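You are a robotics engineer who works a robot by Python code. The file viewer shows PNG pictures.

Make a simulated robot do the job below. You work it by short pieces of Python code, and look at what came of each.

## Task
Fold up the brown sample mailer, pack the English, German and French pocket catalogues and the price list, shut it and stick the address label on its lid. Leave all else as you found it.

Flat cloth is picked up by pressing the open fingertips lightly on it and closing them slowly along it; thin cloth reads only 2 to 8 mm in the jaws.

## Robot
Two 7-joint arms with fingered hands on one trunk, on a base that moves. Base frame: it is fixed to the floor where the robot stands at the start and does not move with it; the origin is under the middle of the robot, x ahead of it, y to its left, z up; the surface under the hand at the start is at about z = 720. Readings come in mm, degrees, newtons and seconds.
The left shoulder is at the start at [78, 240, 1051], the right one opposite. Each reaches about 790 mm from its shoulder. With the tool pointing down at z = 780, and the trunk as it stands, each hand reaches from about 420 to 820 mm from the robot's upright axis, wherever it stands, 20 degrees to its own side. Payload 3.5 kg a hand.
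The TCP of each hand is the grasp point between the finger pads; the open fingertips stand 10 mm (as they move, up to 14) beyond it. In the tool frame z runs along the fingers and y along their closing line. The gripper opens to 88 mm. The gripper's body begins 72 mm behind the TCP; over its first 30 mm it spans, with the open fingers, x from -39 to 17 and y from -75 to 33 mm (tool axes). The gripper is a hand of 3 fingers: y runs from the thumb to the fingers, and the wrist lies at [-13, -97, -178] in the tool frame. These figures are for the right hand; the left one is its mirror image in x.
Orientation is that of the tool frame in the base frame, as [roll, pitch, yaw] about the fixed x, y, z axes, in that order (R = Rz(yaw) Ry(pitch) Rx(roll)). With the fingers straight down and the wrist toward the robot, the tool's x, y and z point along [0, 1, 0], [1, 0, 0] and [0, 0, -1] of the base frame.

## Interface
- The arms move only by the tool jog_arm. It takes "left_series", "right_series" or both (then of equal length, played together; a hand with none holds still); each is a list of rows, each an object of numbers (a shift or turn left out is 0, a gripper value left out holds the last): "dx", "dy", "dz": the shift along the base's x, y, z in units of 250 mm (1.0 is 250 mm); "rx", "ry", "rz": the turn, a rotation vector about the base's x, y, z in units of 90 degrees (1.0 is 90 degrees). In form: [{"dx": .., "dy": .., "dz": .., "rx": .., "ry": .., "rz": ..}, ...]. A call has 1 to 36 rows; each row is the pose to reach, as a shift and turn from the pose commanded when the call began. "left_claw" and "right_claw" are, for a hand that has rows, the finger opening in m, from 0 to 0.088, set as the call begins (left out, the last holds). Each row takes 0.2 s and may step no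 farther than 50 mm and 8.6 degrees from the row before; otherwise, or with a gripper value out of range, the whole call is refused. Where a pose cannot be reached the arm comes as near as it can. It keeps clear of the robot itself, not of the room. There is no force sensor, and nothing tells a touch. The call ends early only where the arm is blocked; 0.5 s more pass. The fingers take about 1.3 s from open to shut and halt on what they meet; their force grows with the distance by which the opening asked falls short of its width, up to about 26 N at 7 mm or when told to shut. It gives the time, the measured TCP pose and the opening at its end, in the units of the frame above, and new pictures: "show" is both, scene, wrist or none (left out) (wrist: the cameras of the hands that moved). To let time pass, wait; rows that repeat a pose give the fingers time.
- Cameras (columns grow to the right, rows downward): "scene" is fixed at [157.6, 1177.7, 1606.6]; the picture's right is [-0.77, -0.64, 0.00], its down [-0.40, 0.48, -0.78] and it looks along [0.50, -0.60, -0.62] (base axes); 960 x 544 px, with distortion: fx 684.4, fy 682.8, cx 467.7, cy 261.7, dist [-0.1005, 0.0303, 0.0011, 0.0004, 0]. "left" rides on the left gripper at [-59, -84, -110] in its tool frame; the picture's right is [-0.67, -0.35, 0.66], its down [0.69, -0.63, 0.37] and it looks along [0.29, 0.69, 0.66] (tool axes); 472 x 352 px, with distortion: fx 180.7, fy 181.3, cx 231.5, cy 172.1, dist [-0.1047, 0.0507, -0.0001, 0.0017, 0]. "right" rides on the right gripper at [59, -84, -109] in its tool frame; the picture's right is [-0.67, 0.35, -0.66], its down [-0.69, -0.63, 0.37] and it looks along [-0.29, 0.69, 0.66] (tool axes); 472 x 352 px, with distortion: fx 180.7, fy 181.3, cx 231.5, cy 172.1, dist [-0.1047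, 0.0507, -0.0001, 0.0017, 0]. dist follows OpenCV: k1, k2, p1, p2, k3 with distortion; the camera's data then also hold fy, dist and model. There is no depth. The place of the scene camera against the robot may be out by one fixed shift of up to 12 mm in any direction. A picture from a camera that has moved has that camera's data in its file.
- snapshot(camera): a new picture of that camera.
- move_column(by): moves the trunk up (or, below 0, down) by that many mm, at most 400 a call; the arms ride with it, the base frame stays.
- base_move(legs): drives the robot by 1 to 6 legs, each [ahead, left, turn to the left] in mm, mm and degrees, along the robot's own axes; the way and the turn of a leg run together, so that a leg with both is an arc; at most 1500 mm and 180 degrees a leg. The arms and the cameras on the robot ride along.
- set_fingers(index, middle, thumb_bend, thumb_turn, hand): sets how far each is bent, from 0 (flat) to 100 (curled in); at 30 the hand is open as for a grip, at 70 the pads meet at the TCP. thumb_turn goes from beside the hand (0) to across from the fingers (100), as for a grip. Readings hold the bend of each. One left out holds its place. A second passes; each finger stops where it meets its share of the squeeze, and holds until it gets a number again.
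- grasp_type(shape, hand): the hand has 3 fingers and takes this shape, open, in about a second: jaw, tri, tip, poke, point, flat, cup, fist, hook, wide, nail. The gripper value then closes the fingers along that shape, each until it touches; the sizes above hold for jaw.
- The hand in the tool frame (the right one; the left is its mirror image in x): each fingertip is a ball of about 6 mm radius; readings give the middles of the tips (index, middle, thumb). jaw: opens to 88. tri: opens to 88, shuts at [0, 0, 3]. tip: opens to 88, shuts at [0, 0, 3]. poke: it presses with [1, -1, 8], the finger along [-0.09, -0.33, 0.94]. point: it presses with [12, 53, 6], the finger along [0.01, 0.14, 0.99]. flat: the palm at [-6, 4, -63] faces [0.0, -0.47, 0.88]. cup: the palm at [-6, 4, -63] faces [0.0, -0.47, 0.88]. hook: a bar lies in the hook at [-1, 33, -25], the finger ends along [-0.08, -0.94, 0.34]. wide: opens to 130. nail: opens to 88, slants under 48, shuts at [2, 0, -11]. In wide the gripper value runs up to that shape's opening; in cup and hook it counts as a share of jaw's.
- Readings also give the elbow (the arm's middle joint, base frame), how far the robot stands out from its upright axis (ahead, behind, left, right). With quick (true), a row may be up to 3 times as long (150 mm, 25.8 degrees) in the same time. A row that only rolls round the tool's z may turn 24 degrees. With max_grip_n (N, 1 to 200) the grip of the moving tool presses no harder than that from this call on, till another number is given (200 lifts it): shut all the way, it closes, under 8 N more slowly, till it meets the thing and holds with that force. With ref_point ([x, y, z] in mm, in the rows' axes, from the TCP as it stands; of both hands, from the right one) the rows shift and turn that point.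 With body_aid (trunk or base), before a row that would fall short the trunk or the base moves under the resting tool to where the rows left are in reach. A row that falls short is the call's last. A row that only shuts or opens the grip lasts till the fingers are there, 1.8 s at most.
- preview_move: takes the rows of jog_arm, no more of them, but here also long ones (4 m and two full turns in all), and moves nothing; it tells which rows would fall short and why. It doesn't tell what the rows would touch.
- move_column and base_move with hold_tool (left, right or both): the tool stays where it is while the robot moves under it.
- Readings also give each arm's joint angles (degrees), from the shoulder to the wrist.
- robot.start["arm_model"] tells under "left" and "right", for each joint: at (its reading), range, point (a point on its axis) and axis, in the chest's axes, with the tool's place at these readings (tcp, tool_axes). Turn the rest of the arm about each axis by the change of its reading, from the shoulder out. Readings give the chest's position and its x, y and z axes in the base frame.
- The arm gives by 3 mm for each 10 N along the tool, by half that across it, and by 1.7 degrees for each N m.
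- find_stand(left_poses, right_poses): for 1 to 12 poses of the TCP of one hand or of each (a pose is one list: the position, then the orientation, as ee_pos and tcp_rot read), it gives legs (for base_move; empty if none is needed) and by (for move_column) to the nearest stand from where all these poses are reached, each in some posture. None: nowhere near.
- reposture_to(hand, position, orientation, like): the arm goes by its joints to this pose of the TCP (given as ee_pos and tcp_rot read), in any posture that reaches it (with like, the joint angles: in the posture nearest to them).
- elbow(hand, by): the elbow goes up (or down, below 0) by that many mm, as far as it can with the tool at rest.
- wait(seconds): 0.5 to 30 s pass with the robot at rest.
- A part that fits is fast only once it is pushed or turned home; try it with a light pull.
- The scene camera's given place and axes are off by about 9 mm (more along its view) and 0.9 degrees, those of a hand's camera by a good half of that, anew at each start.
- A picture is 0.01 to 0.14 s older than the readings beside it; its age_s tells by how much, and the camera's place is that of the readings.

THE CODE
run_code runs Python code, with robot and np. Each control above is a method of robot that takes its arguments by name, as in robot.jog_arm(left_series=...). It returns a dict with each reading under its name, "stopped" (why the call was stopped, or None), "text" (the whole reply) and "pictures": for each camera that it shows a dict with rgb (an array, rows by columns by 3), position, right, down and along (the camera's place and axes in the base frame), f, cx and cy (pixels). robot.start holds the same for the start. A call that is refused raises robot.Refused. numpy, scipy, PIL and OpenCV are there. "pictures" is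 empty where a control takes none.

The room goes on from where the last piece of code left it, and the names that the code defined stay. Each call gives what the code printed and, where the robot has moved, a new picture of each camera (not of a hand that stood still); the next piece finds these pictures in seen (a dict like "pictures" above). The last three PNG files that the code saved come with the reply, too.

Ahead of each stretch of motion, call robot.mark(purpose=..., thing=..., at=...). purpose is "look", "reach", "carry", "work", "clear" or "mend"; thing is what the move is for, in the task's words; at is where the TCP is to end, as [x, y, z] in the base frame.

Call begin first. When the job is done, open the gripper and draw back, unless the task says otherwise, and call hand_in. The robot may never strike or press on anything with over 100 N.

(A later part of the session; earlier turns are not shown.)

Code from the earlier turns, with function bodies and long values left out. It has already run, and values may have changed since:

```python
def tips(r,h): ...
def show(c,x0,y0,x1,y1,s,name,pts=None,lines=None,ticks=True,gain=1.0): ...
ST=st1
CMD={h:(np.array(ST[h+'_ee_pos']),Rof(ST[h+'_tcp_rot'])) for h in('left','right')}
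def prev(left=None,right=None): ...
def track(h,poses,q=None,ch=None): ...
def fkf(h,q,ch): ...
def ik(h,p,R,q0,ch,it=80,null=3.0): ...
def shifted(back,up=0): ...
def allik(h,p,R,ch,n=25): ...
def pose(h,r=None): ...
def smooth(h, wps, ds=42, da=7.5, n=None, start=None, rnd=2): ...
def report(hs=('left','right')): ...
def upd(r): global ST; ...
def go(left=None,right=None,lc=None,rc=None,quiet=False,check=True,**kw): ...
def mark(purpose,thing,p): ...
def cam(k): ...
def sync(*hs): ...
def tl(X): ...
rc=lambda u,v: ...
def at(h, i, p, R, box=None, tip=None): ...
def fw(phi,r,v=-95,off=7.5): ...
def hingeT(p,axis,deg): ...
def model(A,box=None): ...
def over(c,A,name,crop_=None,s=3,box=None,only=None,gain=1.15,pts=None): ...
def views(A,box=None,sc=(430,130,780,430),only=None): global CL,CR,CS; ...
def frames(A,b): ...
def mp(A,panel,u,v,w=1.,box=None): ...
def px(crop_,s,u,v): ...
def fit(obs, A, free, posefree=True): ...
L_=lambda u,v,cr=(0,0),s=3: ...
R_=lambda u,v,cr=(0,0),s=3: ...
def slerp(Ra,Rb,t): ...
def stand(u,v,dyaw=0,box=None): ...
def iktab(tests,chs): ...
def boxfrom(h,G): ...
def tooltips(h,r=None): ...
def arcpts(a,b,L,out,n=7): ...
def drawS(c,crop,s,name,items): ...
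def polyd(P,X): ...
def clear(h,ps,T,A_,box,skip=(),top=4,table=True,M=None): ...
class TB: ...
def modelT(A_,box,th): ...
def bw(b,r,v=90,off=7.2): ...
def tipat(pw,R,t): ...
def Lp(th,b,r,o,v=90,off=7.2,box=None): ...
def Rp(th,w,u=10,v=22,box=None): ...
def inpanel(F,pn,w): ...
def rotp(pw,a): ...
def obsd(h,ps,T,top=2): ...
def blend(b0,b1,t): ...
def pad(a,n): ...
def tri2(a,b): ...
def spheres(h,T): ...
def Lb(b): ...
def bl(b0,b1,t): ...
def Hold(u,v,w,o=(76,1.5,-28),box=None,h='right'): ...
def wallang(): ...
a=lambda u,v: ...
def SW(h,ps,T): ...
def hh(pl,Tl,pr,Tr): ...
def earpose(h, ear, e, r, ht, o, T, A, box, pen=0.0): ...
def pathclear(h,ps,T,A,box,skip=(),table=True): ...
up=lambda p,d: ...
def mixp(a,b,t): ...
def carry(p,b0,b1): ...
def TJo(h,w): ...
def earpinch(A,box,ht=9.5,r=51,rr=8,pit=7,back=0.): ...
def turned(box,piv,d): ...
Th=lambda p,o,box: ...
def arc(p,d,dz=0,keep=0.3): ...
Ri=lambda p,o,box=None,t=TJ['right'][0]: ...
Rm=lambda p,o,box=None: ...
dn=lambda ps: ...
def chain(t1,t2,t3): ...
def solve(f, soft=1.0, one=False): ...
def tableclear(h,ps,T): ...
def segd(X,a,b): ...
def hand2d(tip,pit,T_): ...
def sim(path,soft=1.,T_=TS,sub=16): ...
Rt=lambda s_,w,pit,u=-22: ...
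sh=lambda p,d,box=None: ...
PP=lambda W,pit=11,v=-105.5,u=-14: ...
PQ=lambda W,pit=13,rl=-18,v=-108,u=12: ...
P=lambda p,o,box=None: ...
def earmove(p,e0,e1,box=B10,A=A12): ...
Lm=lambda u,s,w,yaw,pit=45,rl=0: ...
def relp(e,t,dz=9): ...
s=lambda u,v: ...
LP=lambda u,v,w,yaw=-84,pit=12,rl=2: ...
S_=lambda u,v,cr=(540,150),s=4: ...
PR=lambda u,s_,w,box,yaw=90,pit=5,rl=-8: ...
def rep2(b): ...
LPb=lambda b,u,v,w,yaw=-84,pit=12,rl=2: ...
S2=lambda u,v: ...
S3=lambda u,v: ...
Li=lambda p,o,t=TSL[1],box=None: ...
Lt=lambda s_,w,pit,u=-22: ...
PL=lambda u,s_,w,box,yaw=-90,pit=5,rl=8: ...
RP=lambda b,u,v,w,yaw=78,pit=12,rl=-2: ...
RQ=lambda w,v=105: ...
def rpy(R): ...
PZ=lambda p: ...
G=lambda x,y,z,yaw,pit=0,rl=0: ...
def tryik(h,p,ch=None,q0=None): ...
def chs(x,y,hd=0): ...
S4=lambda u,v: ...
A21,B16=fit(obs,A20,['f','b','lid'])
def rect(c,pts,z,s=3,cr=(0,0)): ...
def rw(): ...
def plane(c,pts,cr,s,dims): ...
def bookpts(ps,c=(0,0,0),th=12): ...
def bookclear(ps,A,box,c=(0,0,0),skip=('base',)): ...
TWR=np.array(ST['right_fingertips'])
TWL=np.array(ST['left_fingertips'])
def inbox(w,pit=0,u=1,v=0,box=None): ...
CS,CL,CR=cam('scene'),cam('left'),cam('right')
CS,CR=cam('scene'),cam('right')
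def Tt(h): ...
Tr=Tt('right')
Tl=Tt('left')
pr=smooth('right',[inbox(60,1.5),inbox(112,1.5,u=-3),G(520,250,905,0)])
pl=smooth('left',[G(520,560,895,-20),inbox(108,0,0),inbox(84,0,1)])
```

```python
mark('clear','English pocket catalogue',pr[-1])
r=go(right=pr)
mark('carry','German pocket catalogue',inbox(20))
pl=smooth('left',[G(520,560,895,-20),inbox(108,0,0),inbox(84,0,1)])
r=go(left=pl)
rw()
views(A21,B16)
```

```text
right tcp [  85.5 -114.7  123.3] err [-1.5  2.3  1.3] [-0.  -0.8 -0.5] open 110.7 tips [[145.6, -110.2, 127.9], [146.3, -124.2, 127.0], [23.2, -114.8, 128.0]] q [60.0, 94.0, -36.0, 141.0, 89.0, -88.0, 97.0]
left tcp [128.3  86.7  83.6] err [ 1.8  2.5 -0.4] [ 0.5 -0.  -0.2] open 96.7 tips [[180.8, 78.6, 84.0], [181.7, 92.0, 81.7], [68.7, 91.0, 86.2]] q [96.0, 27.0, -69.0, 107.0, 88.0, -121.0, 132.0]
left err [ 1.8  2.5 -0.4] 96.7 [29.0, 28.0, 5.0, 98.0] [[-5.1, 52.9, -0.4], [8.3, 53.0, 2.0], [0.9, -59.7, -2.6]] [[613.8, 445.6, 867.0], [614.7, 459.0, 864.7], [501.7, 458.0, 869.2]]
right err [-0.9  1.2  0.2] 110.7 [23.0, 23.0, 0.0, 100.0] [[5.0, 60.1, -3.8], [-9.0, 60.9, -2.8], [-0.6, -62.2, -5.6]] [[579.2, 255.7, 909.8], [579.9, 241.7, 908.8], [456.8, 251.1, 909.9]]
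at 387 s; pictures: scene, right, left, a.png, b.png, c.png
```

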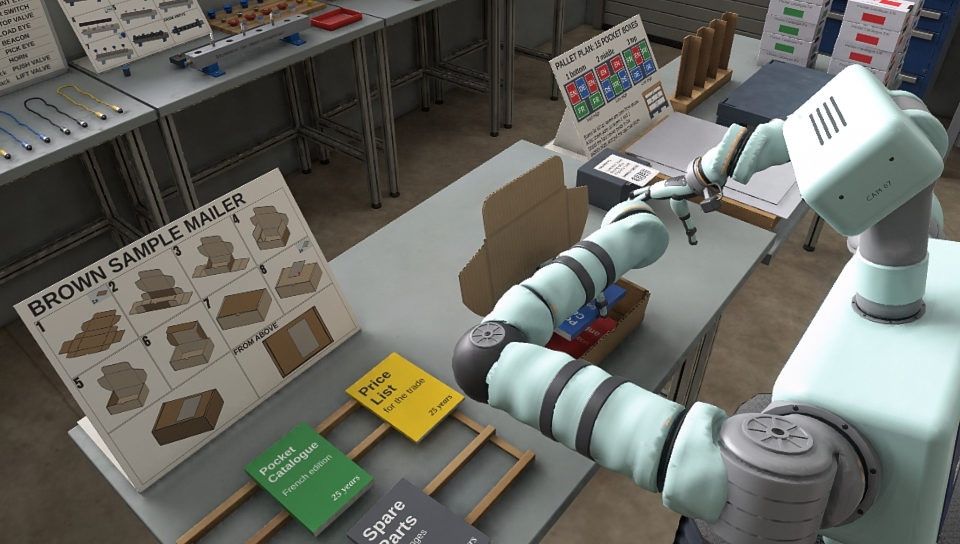

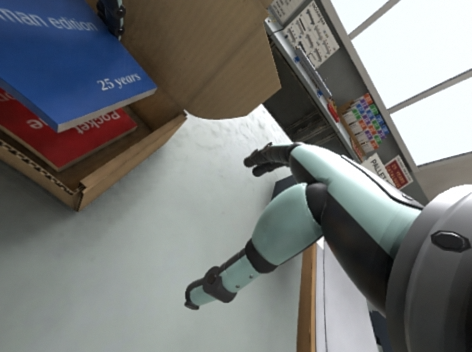

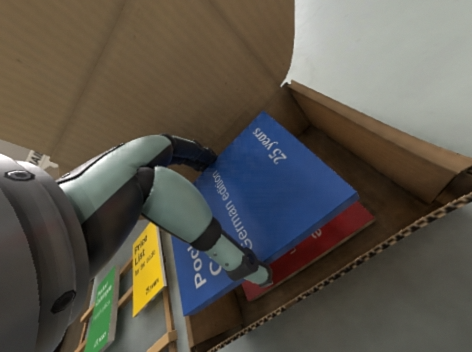

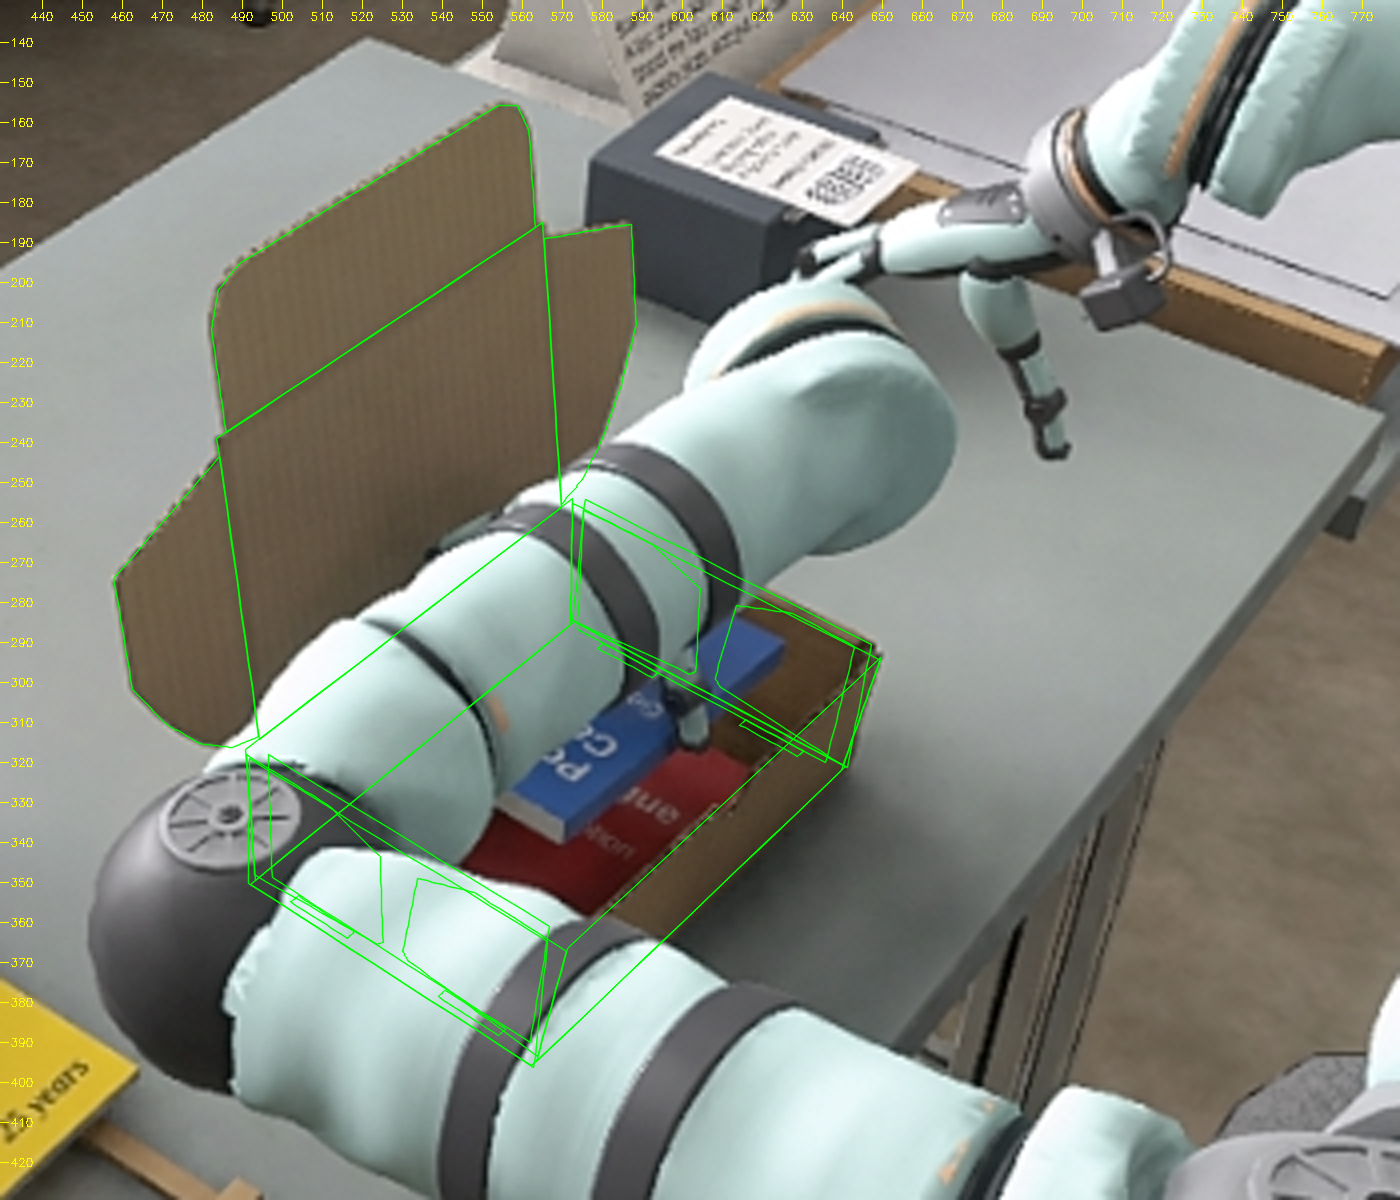

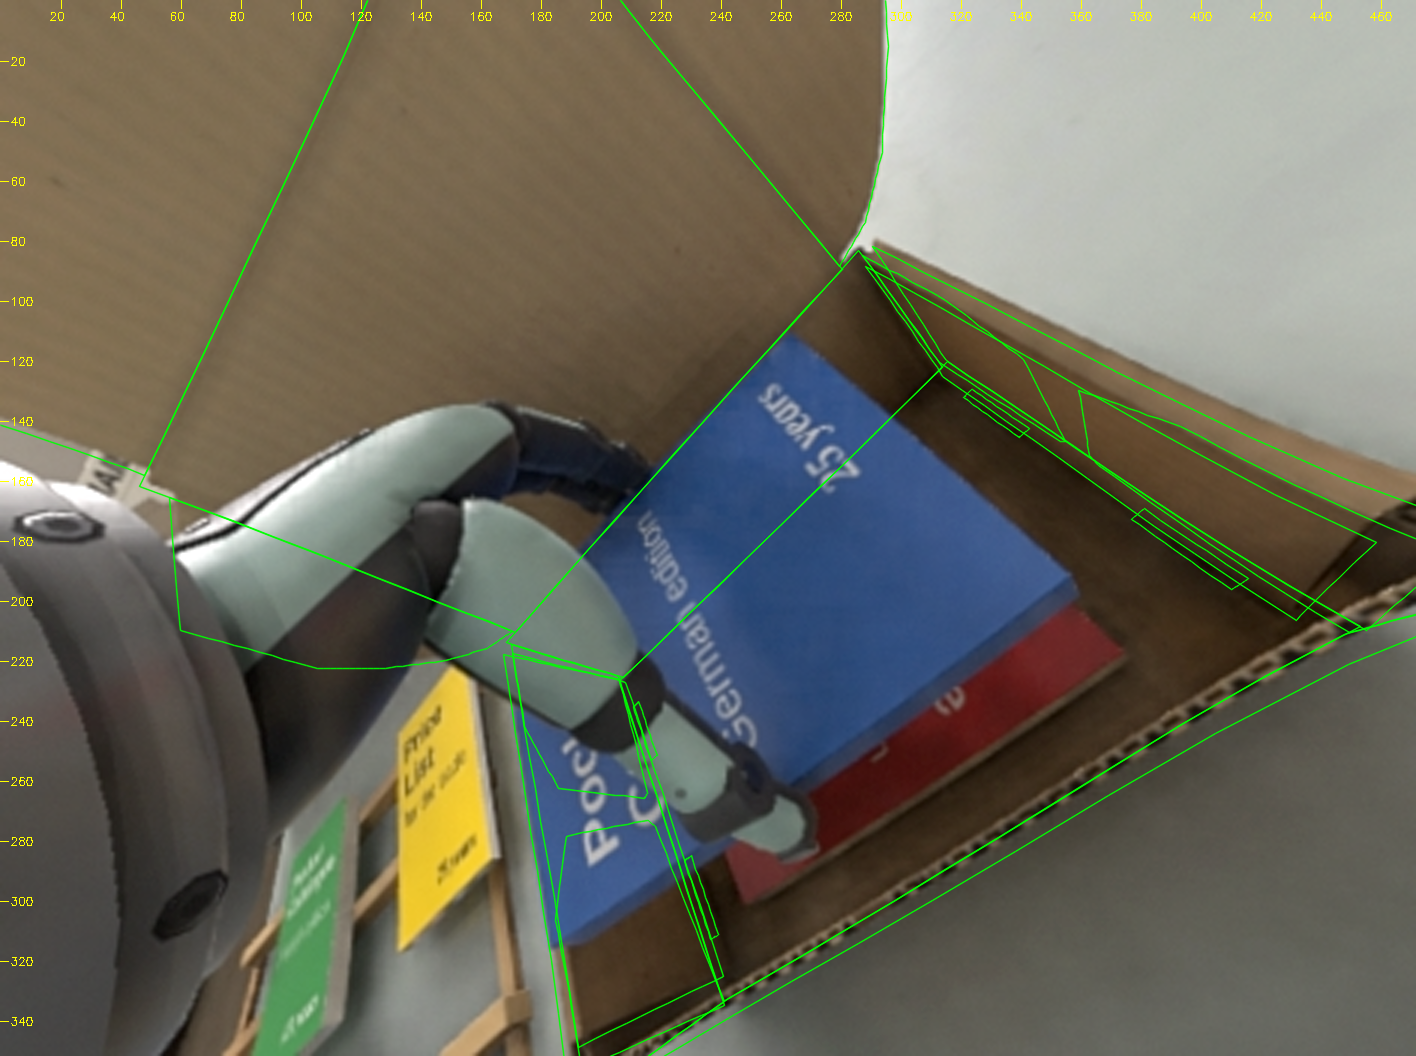

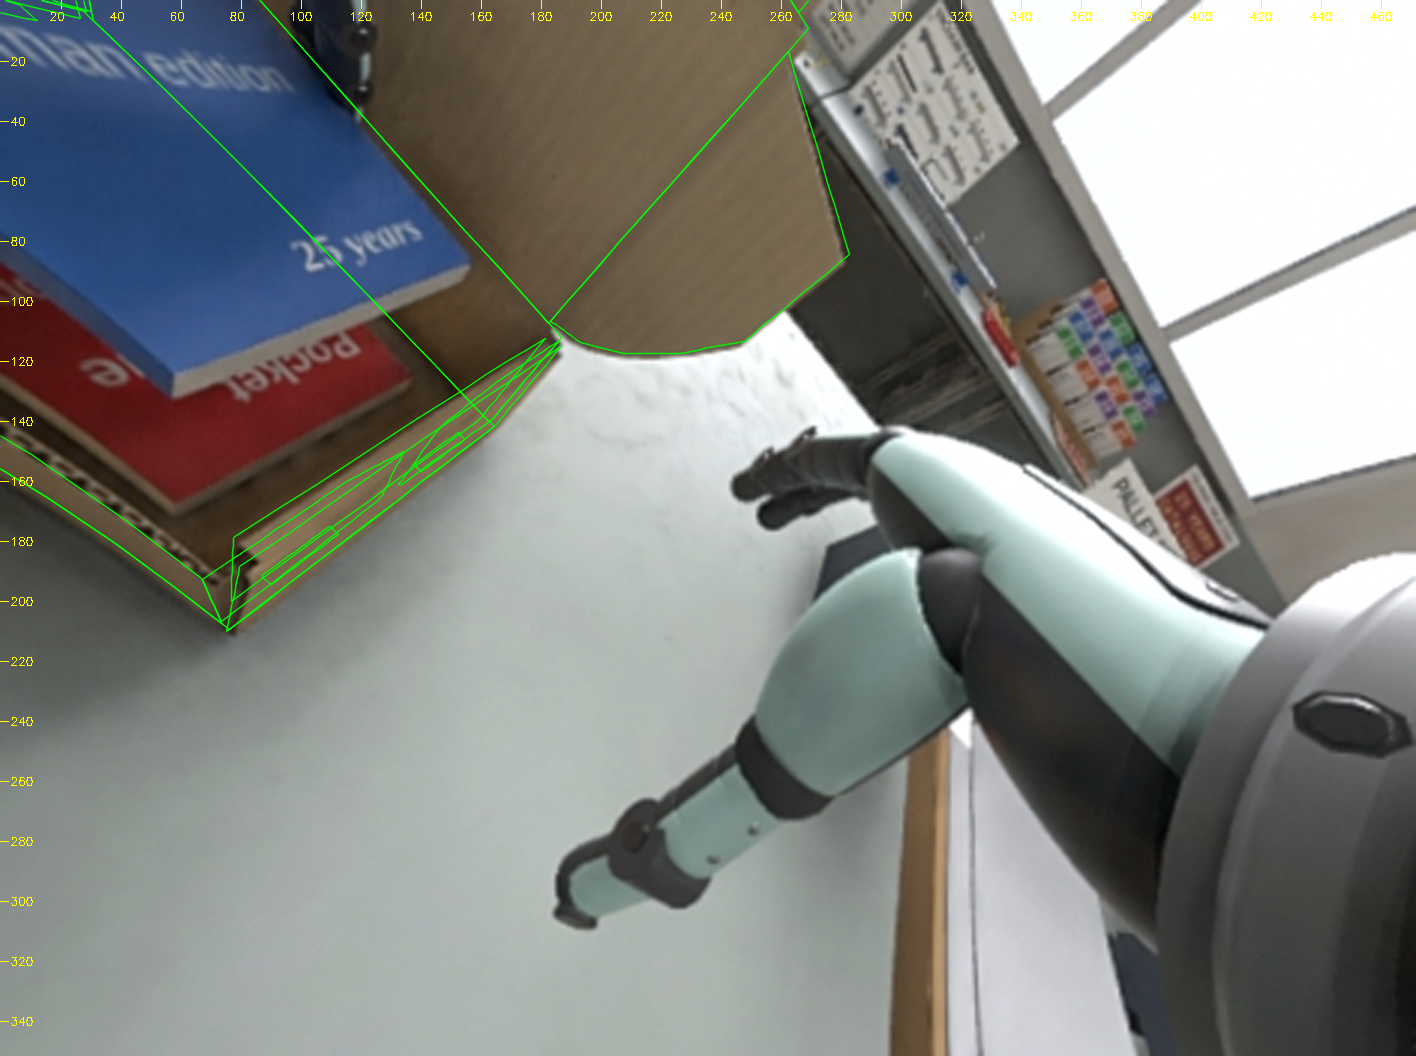

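```python
def plane2(c,pts,cr,s,dims,z0=775,z1=920):
    out=None
    for z in np.arange(z0,z1,0.25):
        E=rect(c,pts,z,s,cr); d=np.linalg.norm(np.diff(E,axis=0),axis=1); e=np.sum((d-dims)**2)
        if out is None or e<out[0]: out=(e,z,d.round(1),E)
    return out[1:]
z,d,E=plane2(CL,[(790,335),(1072,574),(552,945)],(0,0),3,[105,148]);print(z,d,[B16.L(e).round(1) for e in E])
z,d,E=plane2(CR,[(470,263),(172,373)],(0,0),3,[105]);print(z,d,[B16.L(e).round(1) for e in E])
print(B16.L(pose('left')[0]))
for w in (60,40,20,18): print(w,clear('left',inbox(w,0,0),Tt('left'),A21,B16,skip=('base',),top=3,table=False))
```

```text
873.5 [ 99.5 151.4] [array([ 47.2, -69.6,  90.5]), array([-52.2, -70.5,  90.5]), array([-49.2,  80.9,  90.5])]
864.5 [104.9] [array([ 52.8, -68.2,  81.5]), array([-52.1, -67.2,  81.5])]
[ 2.69719487  2.55875334 83.6       ]
60 [(11.1, 'f', 'th7'), (13.3, 'b', 'mid6'), (13.5, 'lid', 'mid6')]
40 [(8.8, 'f', 'th7'), (11.6, 'b', 'mid5'), (13.5, 'lid', 'mid4')]
20 [(6.6, 'f', 'th7'), (10.0, 'b', 'mid5'), (18.5, 'lid', 'mid3')]
18 [(6.4, 'f', 'th7'), (9.9, 'b', 'mid5'), (19.3, 'lid', 'mid3')]
at 387 s; pictures: none, as the robot has not moved
```

```python
pl=smooth('left',[inbox(18.5,0,0,-2)],ds=30)
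r=go(left=pl); rw()
mark('clear','German pocket catalogue',inbox(110,0,0,-2))
r=go(left=[pl[-1]],lc=110); rw()
print(B16.L(pose('left')[0]))
views(A21,B16)
```

```text
left tcp [126.4  86.1  18.1] err [ 1.   3.8 -0.4] [ 0.4  0.1 -0.4] open 97.2 tips [[178.9, 77.8, 18.4], [179.8, 91.2, 16.1], [66.9, 89.9, 21.2]] q [88.0, 24.0, -73.0, 104.0, 76.0, -115.0, 130.0]
left err [ 1.   3.8 -0.4] 97.2 [29.0, 28.0, 5.0, 98.0] [[-5.1, 52.9, -0.4], [8.3, 53.0, 2.0], [0.2, -59.6, -3.0]] [[611.9, 444.8, 801.4], [612.8, 458.2, 799.1], [499.9, 456.9, 804.2]]
right err [-0.9  1.1  0.3] 110.7 [23.0, 23.0, 0.0, 100.0] [[5.0, 60.1, -3.8], [-9.0, 60.9, -2.8], [-0.6, -62.2, -5.6]] [[579.2, 255.6, 909.9], [579.9, 241.6, 908.9], [456.8, 251.0, 910.0]]
left tcp [126.3  85.   18.6] err [0.9 2.7 0.1] [ 0.4 -0.  -0.4] open 110.2 tips [[186.8, 76.6, 22.4], [187.7, 90.9, 21.6], [64.4, 88.5, 23.5]] q [88.0, 24.0, -73.0, 104.0, 76.0, -115.0, 130.0]
left err [0.9 2.7 0.1] 110.2 [22.0, 22.0, 0.0, 100.0] [[-4.7, 60.9, -3.8], [9.7, 60.9, -2.9], [-0.3, -62.0, -4.9]] [[619.8, 443.6, 805.4], [620.7, 457.9, 804.6], [497.4, 455.5, 806.5]]
right err [-1.1  1.1  0.2] 110.7 [23.0, 23.0, 0.0, 100.0] [[5.0, 60.1, -3.8], [-9.0, 60.9, -2.8], [-0.6, -62.2, -5.6]] [[579.0, 255.6, 909.8], [579.7, 241.6, 908.8], [456.6, 251.0, 909.9]]
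[ 0.79241824  0.75270074 18.6       ]
at 389 s; pictures: scene, left, a.png, b.png, c.png
```

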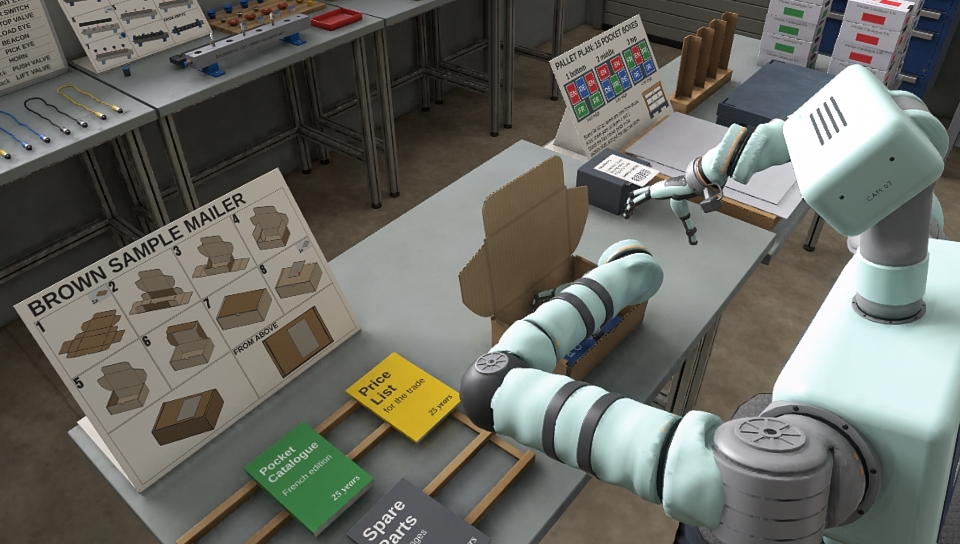

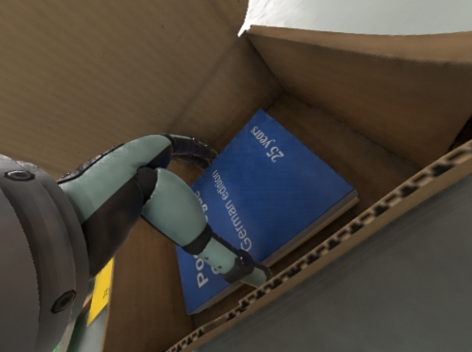

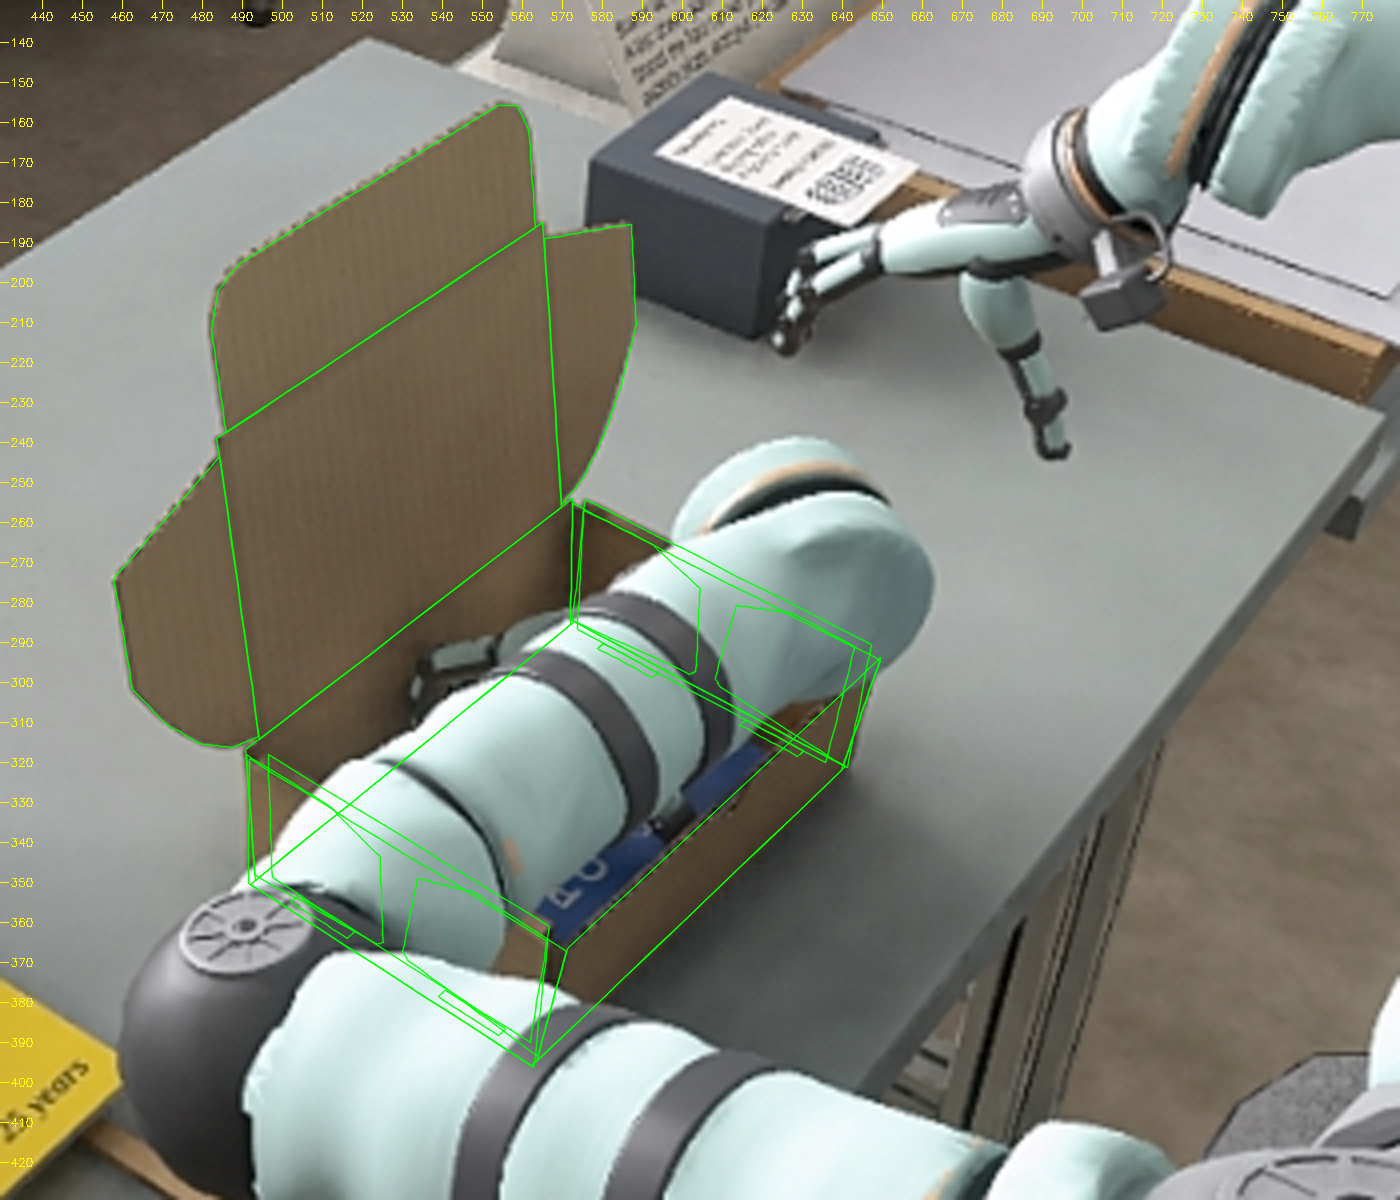

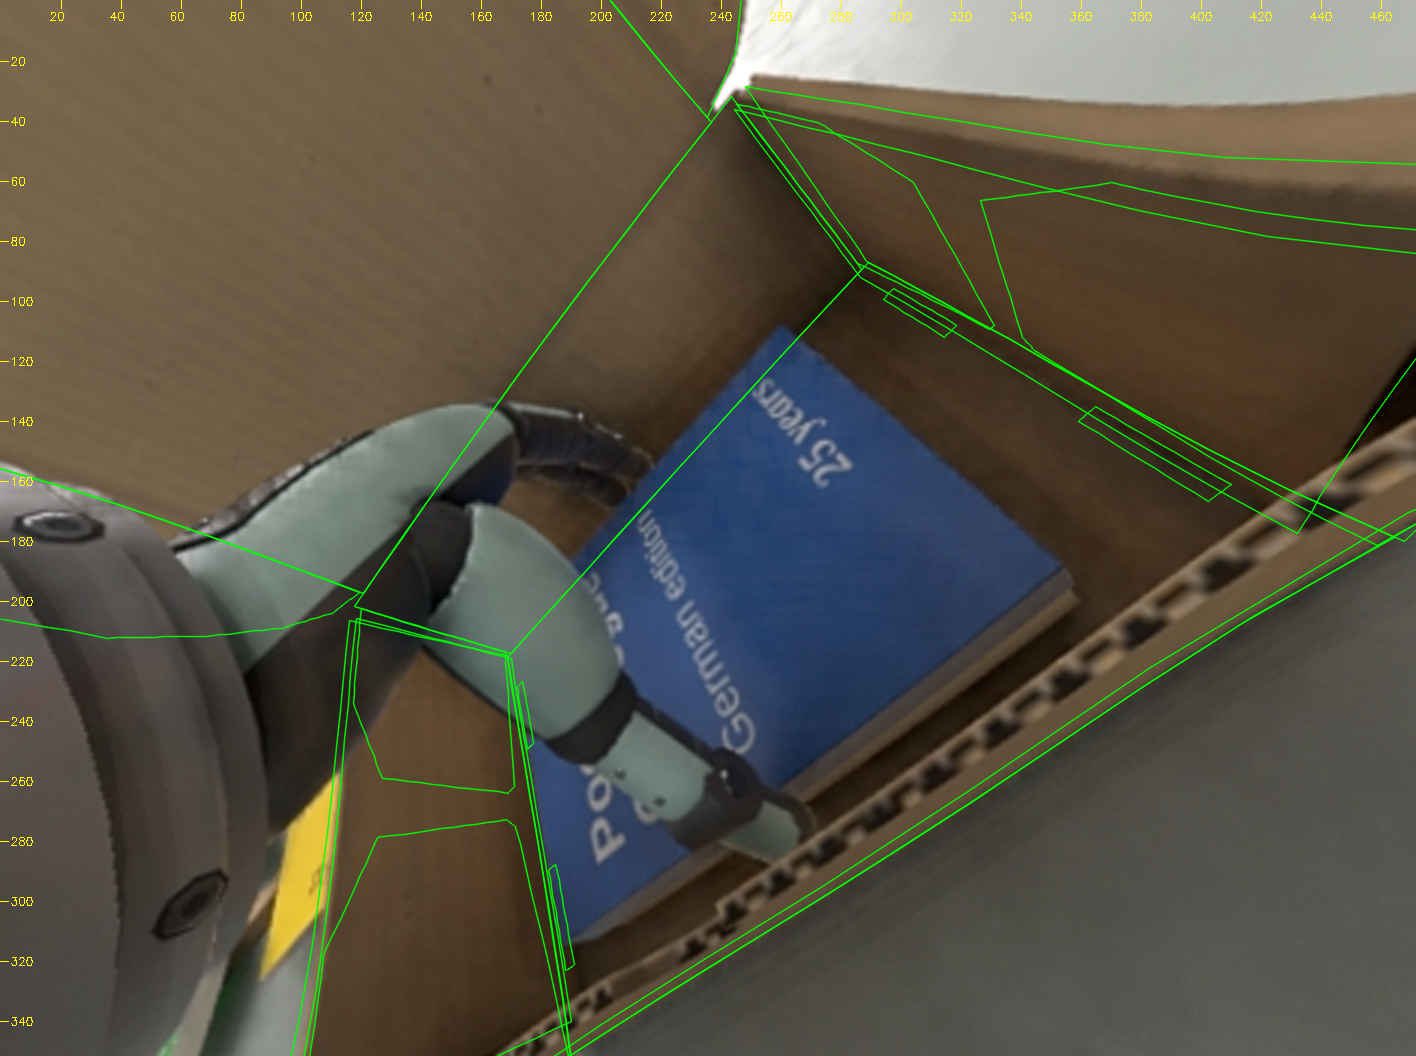

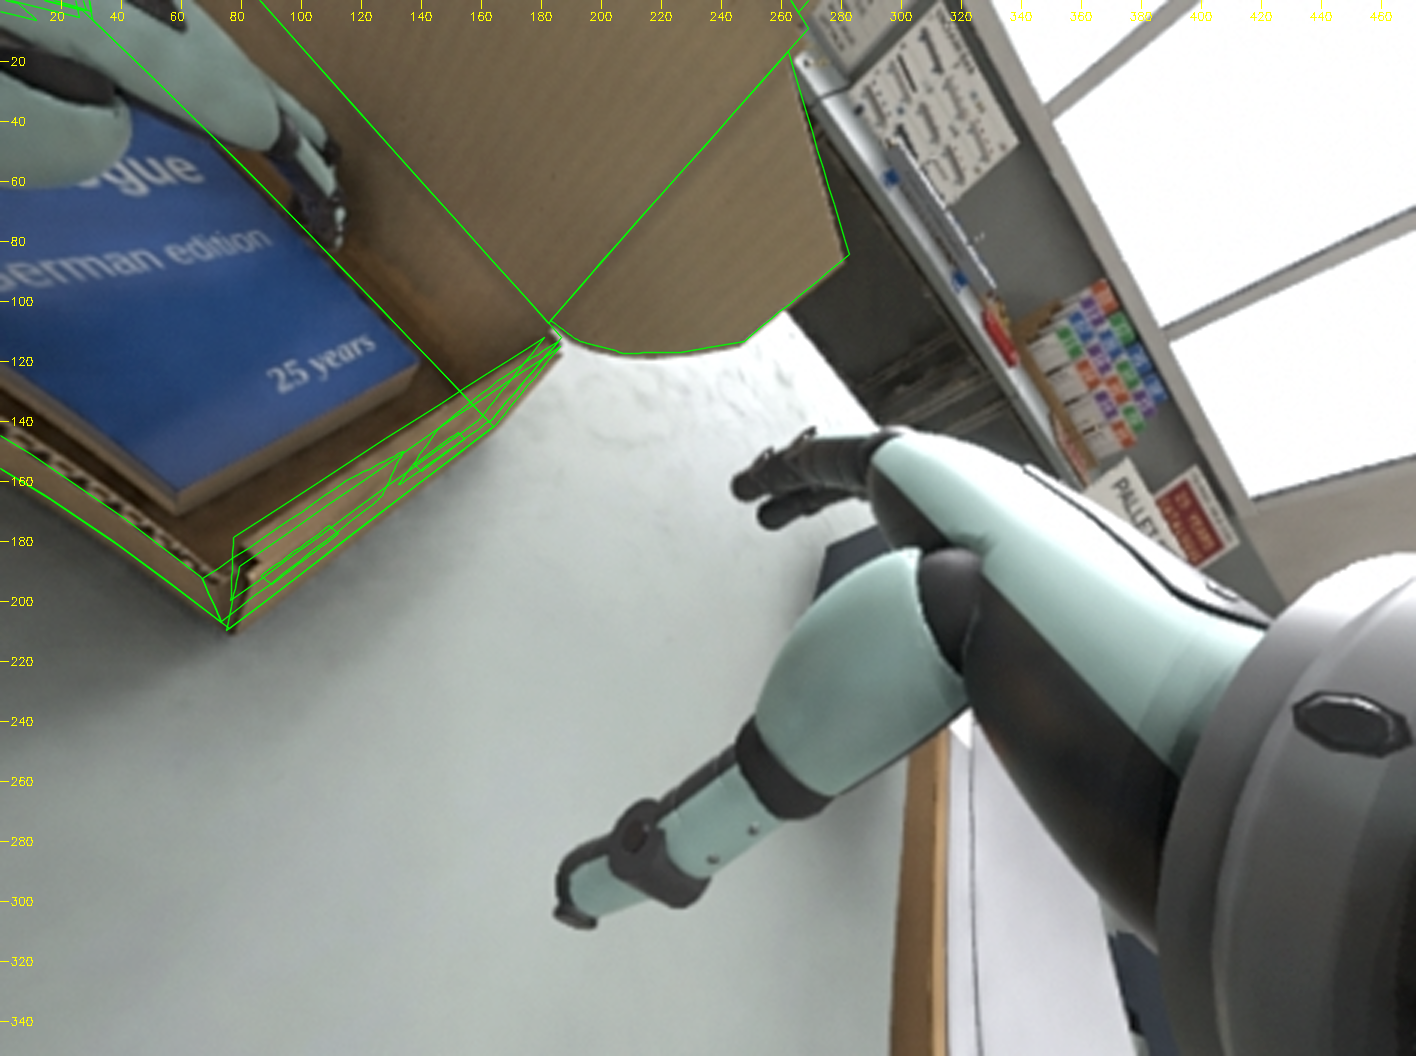

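```python
p1=smooth('left',[inbox(70,0,0,-2),inbox(112,0,-4,2),G(530,600,900,-30),G(570,730,890,-62),G(673,906,845,-90)])
Tl=Tt('left')
print(len(p1),prev(left=p1))
print(pathclear('left',p1[1:],Tl,A21,B16,skip=('base',),table=False))
for p in p1: print(p[0].round(),clear('left',p,Tl,A21,B16,skip=('base',),top=1,table=False))
```

```text
16 every row is in reach
left fingertips at the last pose, as now bent (base frame): [[668.0, 847.0, 849.0], [682.0, 847.0, 848.0], [674.0, 970.0, 850.0]]
((12.2, 'lid', 'mid6'), 0)
[558. 449. 826.] [(5.5, 'b', 'mid6')]
[557. 451. 867.] [(12.2, 'lid', 'mid6')]
[551. 475. 893.] [(23.0, 'lid', 'mid6')]
[544. 515. 897.] [(32.3, 'lid', 'mid6')]
[538. 554. 898.] [(41.8, 'lid', 'mid6')]
[535. 591. 899.] [(42.2, 'oL', 'idx7')]
[539. 624. 898.] [(46.8, 'oL', 'idx7')]
[547. 655. 896.] [(48.3, 'lfL', 'mid6')]
[556. 684. 894.] [(54.9, 'lfL', 'mid5')]
[567. 716. 890.] [(69.4, 'lfL', 'mid5')]
[583. 751. 884.] [(91.8, 'lfL', 'mid5')]
[603. 786. 876.] [(119.4, 'lfL', 'mid5')]
[623. 820. 867.] [(150.4, 'lfL', 'mid5')]
[643. 854. 858.] [(183.7, 'lfL', 'mid5')]
[663. 889. 849.] [(218.5, 'lfL', 'mid5')]
[673. 906. 845.] [(236.4, 'lfL', 'mid5')]
at 389 s; pictures: scene
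```

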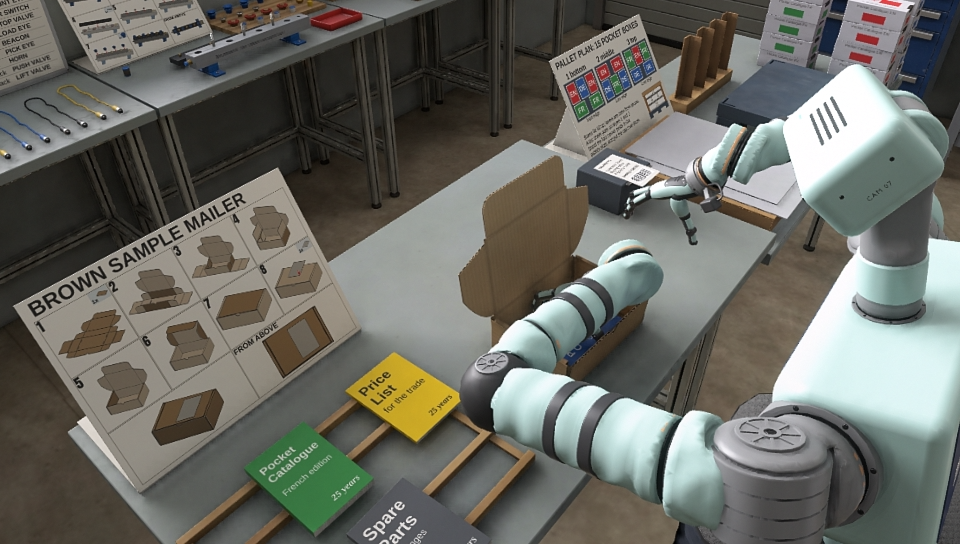

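```python
r=go(left=smooth('left',[inbox(100,0,-1,-2)]),quiet=True)
mark('reach','French pocket catalogue',(np.array([673,906,797.]),None))
p1=smooth('left',[G(535,540,900,-18),G(535,620,900,-36),G(570,730,890,-62),G(673,906,845,-90)])
r=go(left=p1,lc=118); rw()
CS,CL=cam('scene'),cam('left')
show(CL,0,0,472,352,3,'b.png')
```

```text
left tcp [241.3 540.7  60.7] err [ 1.3  1.7 -1.3] [-0.  -0.2 -0.4] open 117.6 tips [[235.5, 476.9, 68.1], [250.2, 476.1, 66.4], [241.5, 605.8, 68.6]] q [72.0, 57.0, -28.0, 42.0, 143.0, -126.0, -48.0]
left err [ 1.3  1.7 -1.3] 117.6 [19.0, 20.0, 0.0, 100.0] [[-5.3, 63.8, -7.4], [9.4, 64.5, -5.7], [-0.2, -65.1, -7.9]] [[668.5, 843.9, 851.1], [683.2, 843.1, 849.4], [674.5, 972.8, 851.6]]
right err [-1.7  2.2  1.1] 110.7 [23.0, 23.0, 0.0, 100.0] [[5.0, 60.1, -3.8], [-9.0, 60.9, -2.8], [-0.6, -62.2, -5.6]] [[578.4, 256.7, 910.7], [579.1, 242.7, 909.8], [456.0, 252.1, 910.8]]
at 394 s; pictures: scene, left, b.png
```

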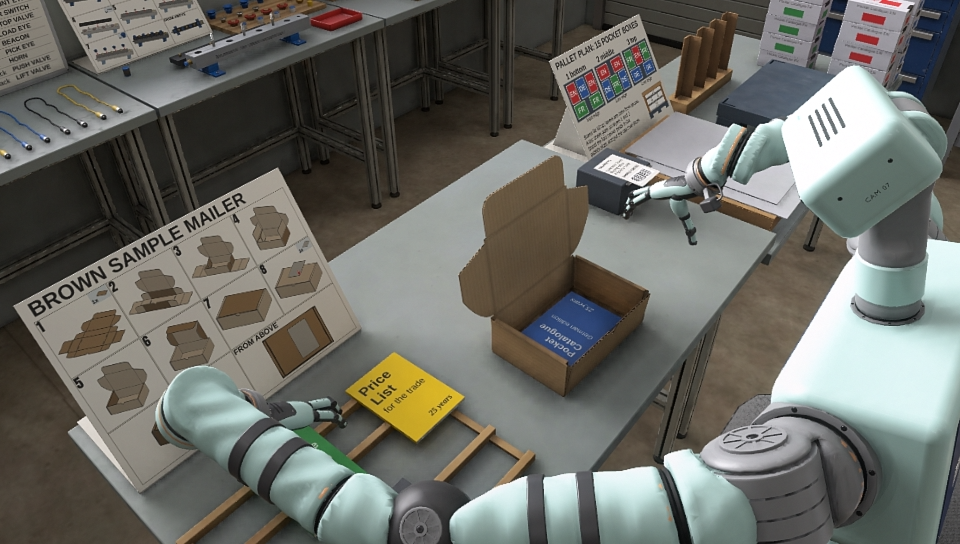

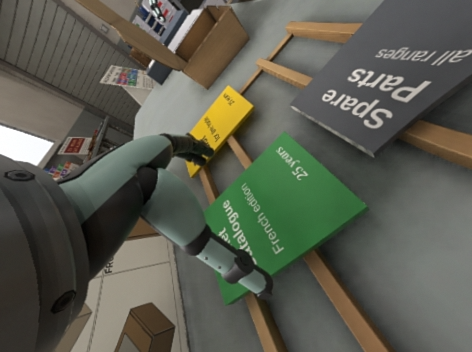

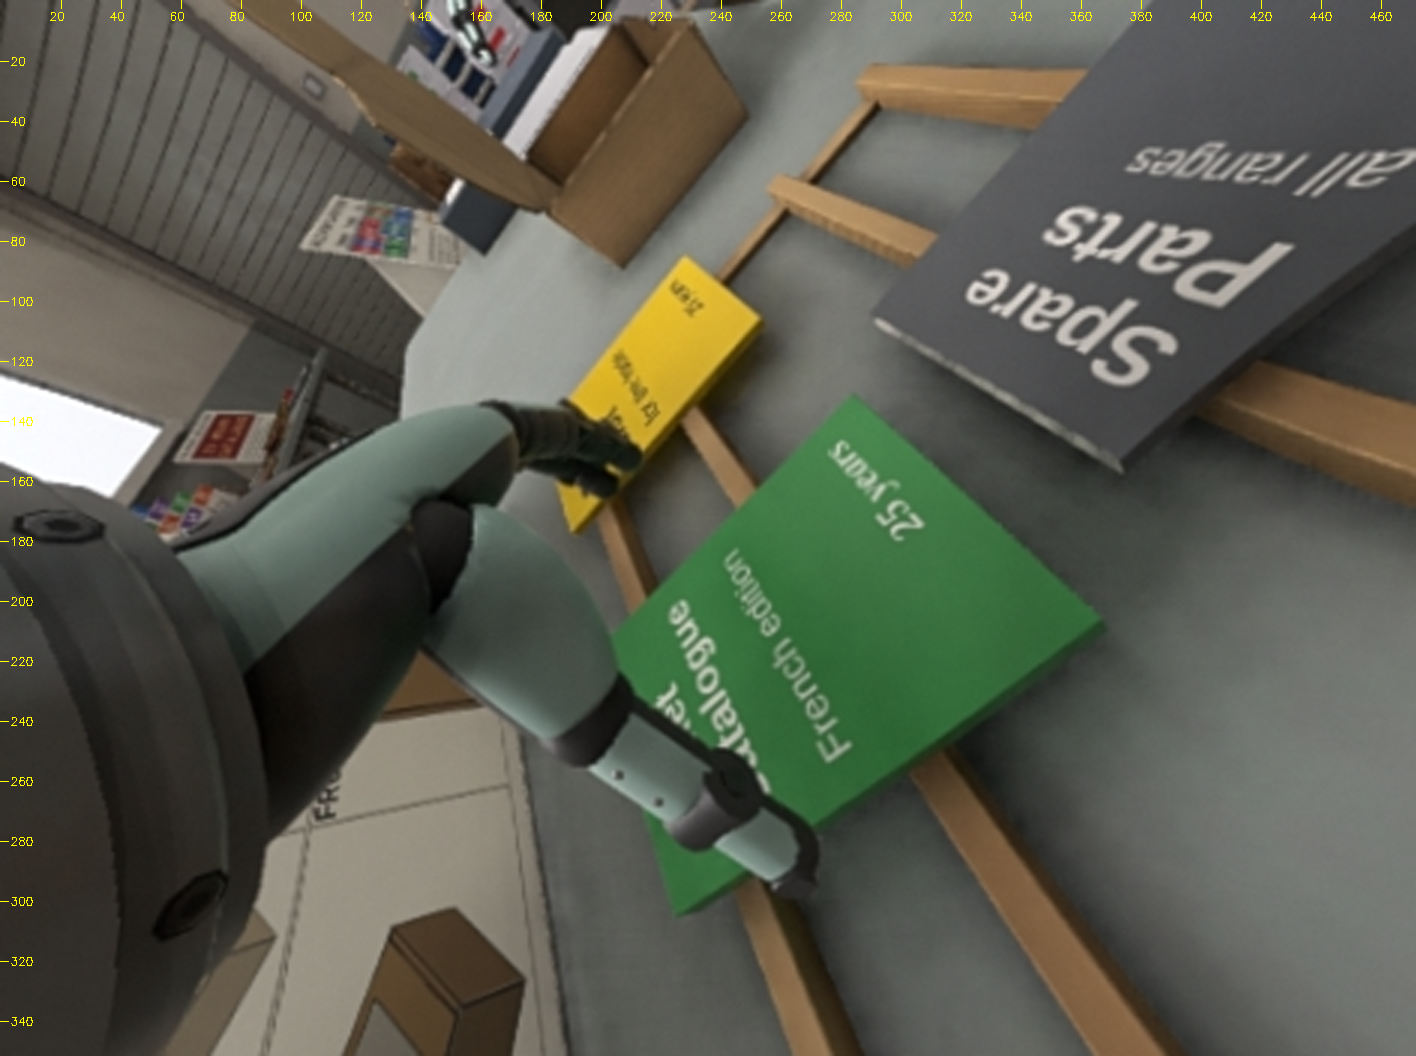

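```python
show(CL,200,110,400,320,7,'b.png',gain=1.5)
z,d,E=plane2(CL,[(855,393),(1103,613),(676,910)],(0,0),3,[105,148],775,830);print(z,d,E.round(1))
for zz in (803,805,807): print(zz,rect(CL,[(855,393),(1103,613),(676,910)],zz).round(1)[:,:2].tolist())
print('rails',rect(CL,[(915,770),(945,752),(1100,1050),(1175,1045),(738,895),(762,880)],795).round(1)[:,:2].tolist())
print('yellow',rect(CL,[(684,257),(763,320),(574,533)],802).round(1)[:,:2].tolist())
```

```text
806.75 [103.8 149. ] [[598.3 856.8 806.8]
 [598.4 960.6 806.8]
 [747.4 959.  806.8]]
803 [[597.9, 853.3], [598.0, 959.7], [750.8, 958.1]]
805 [[598.1, 855.1], [598.2, 960.1], [749.0, 958.6]]
807 [[598.3, 857.0], [598.4, 960.6], [747.1, 959.1]]
rails [[660.3, 961.5], [650.5, 962.2], [660.6, 1019.2], [647.9, 1021.3], [731.5, 962.6], [720.8, 962.8]]
yellow [[601.1, 673.6], [599.6, 778.6], [744.6, 778.2]]
at 394 s; pictures: b.png
```

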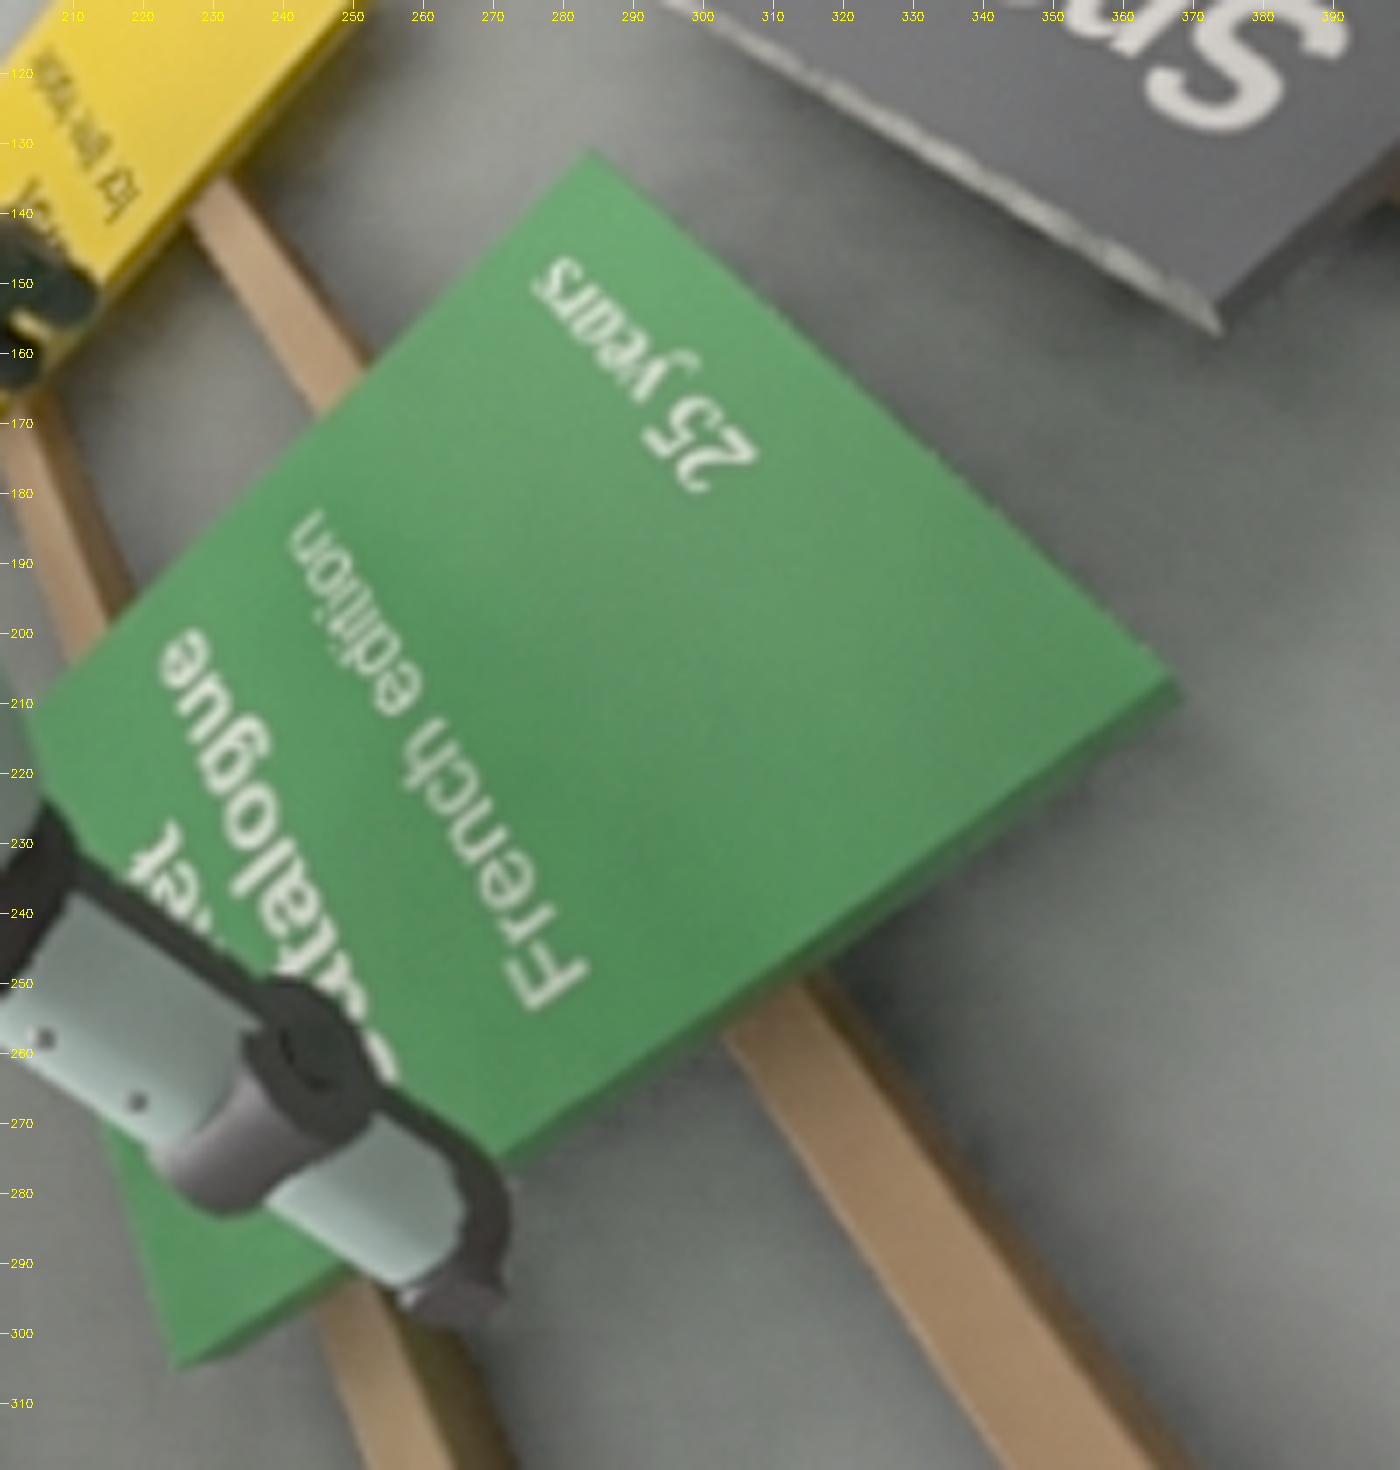

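```python
g=G(674.2,904.5,799.8,-90)
r=go(left=smooth('left',[g],ds=30),quiet=True); rw()
```

```text
left err [-0.4  2.5  0.1] 117.6 [19.0, 20.0, 0.0, 100.0] [[-5.3, 63.8, -7.4], [9.4, 64.5, -5.7], [-0.2, -65.1, -7.9]] [[668.0, 843.3, 807.4], [682.7, 842.4, 805.7], [674.0, 972.1, 807.7]]
right err [-1.6  2.3  1.2] 110.7 [23.0, 23.0, 0.0, 100.0] [[5.0, 60.1, -3.8], [-9.0, 60.9, -2.8], [-0.6, -62.2, -5.6]] [[578.5, 256.8, 910.8], [579.2, 242.8, 909.9], [456.1, 252.2, 910.9]]
at 395 s; pictures: scene, left
```

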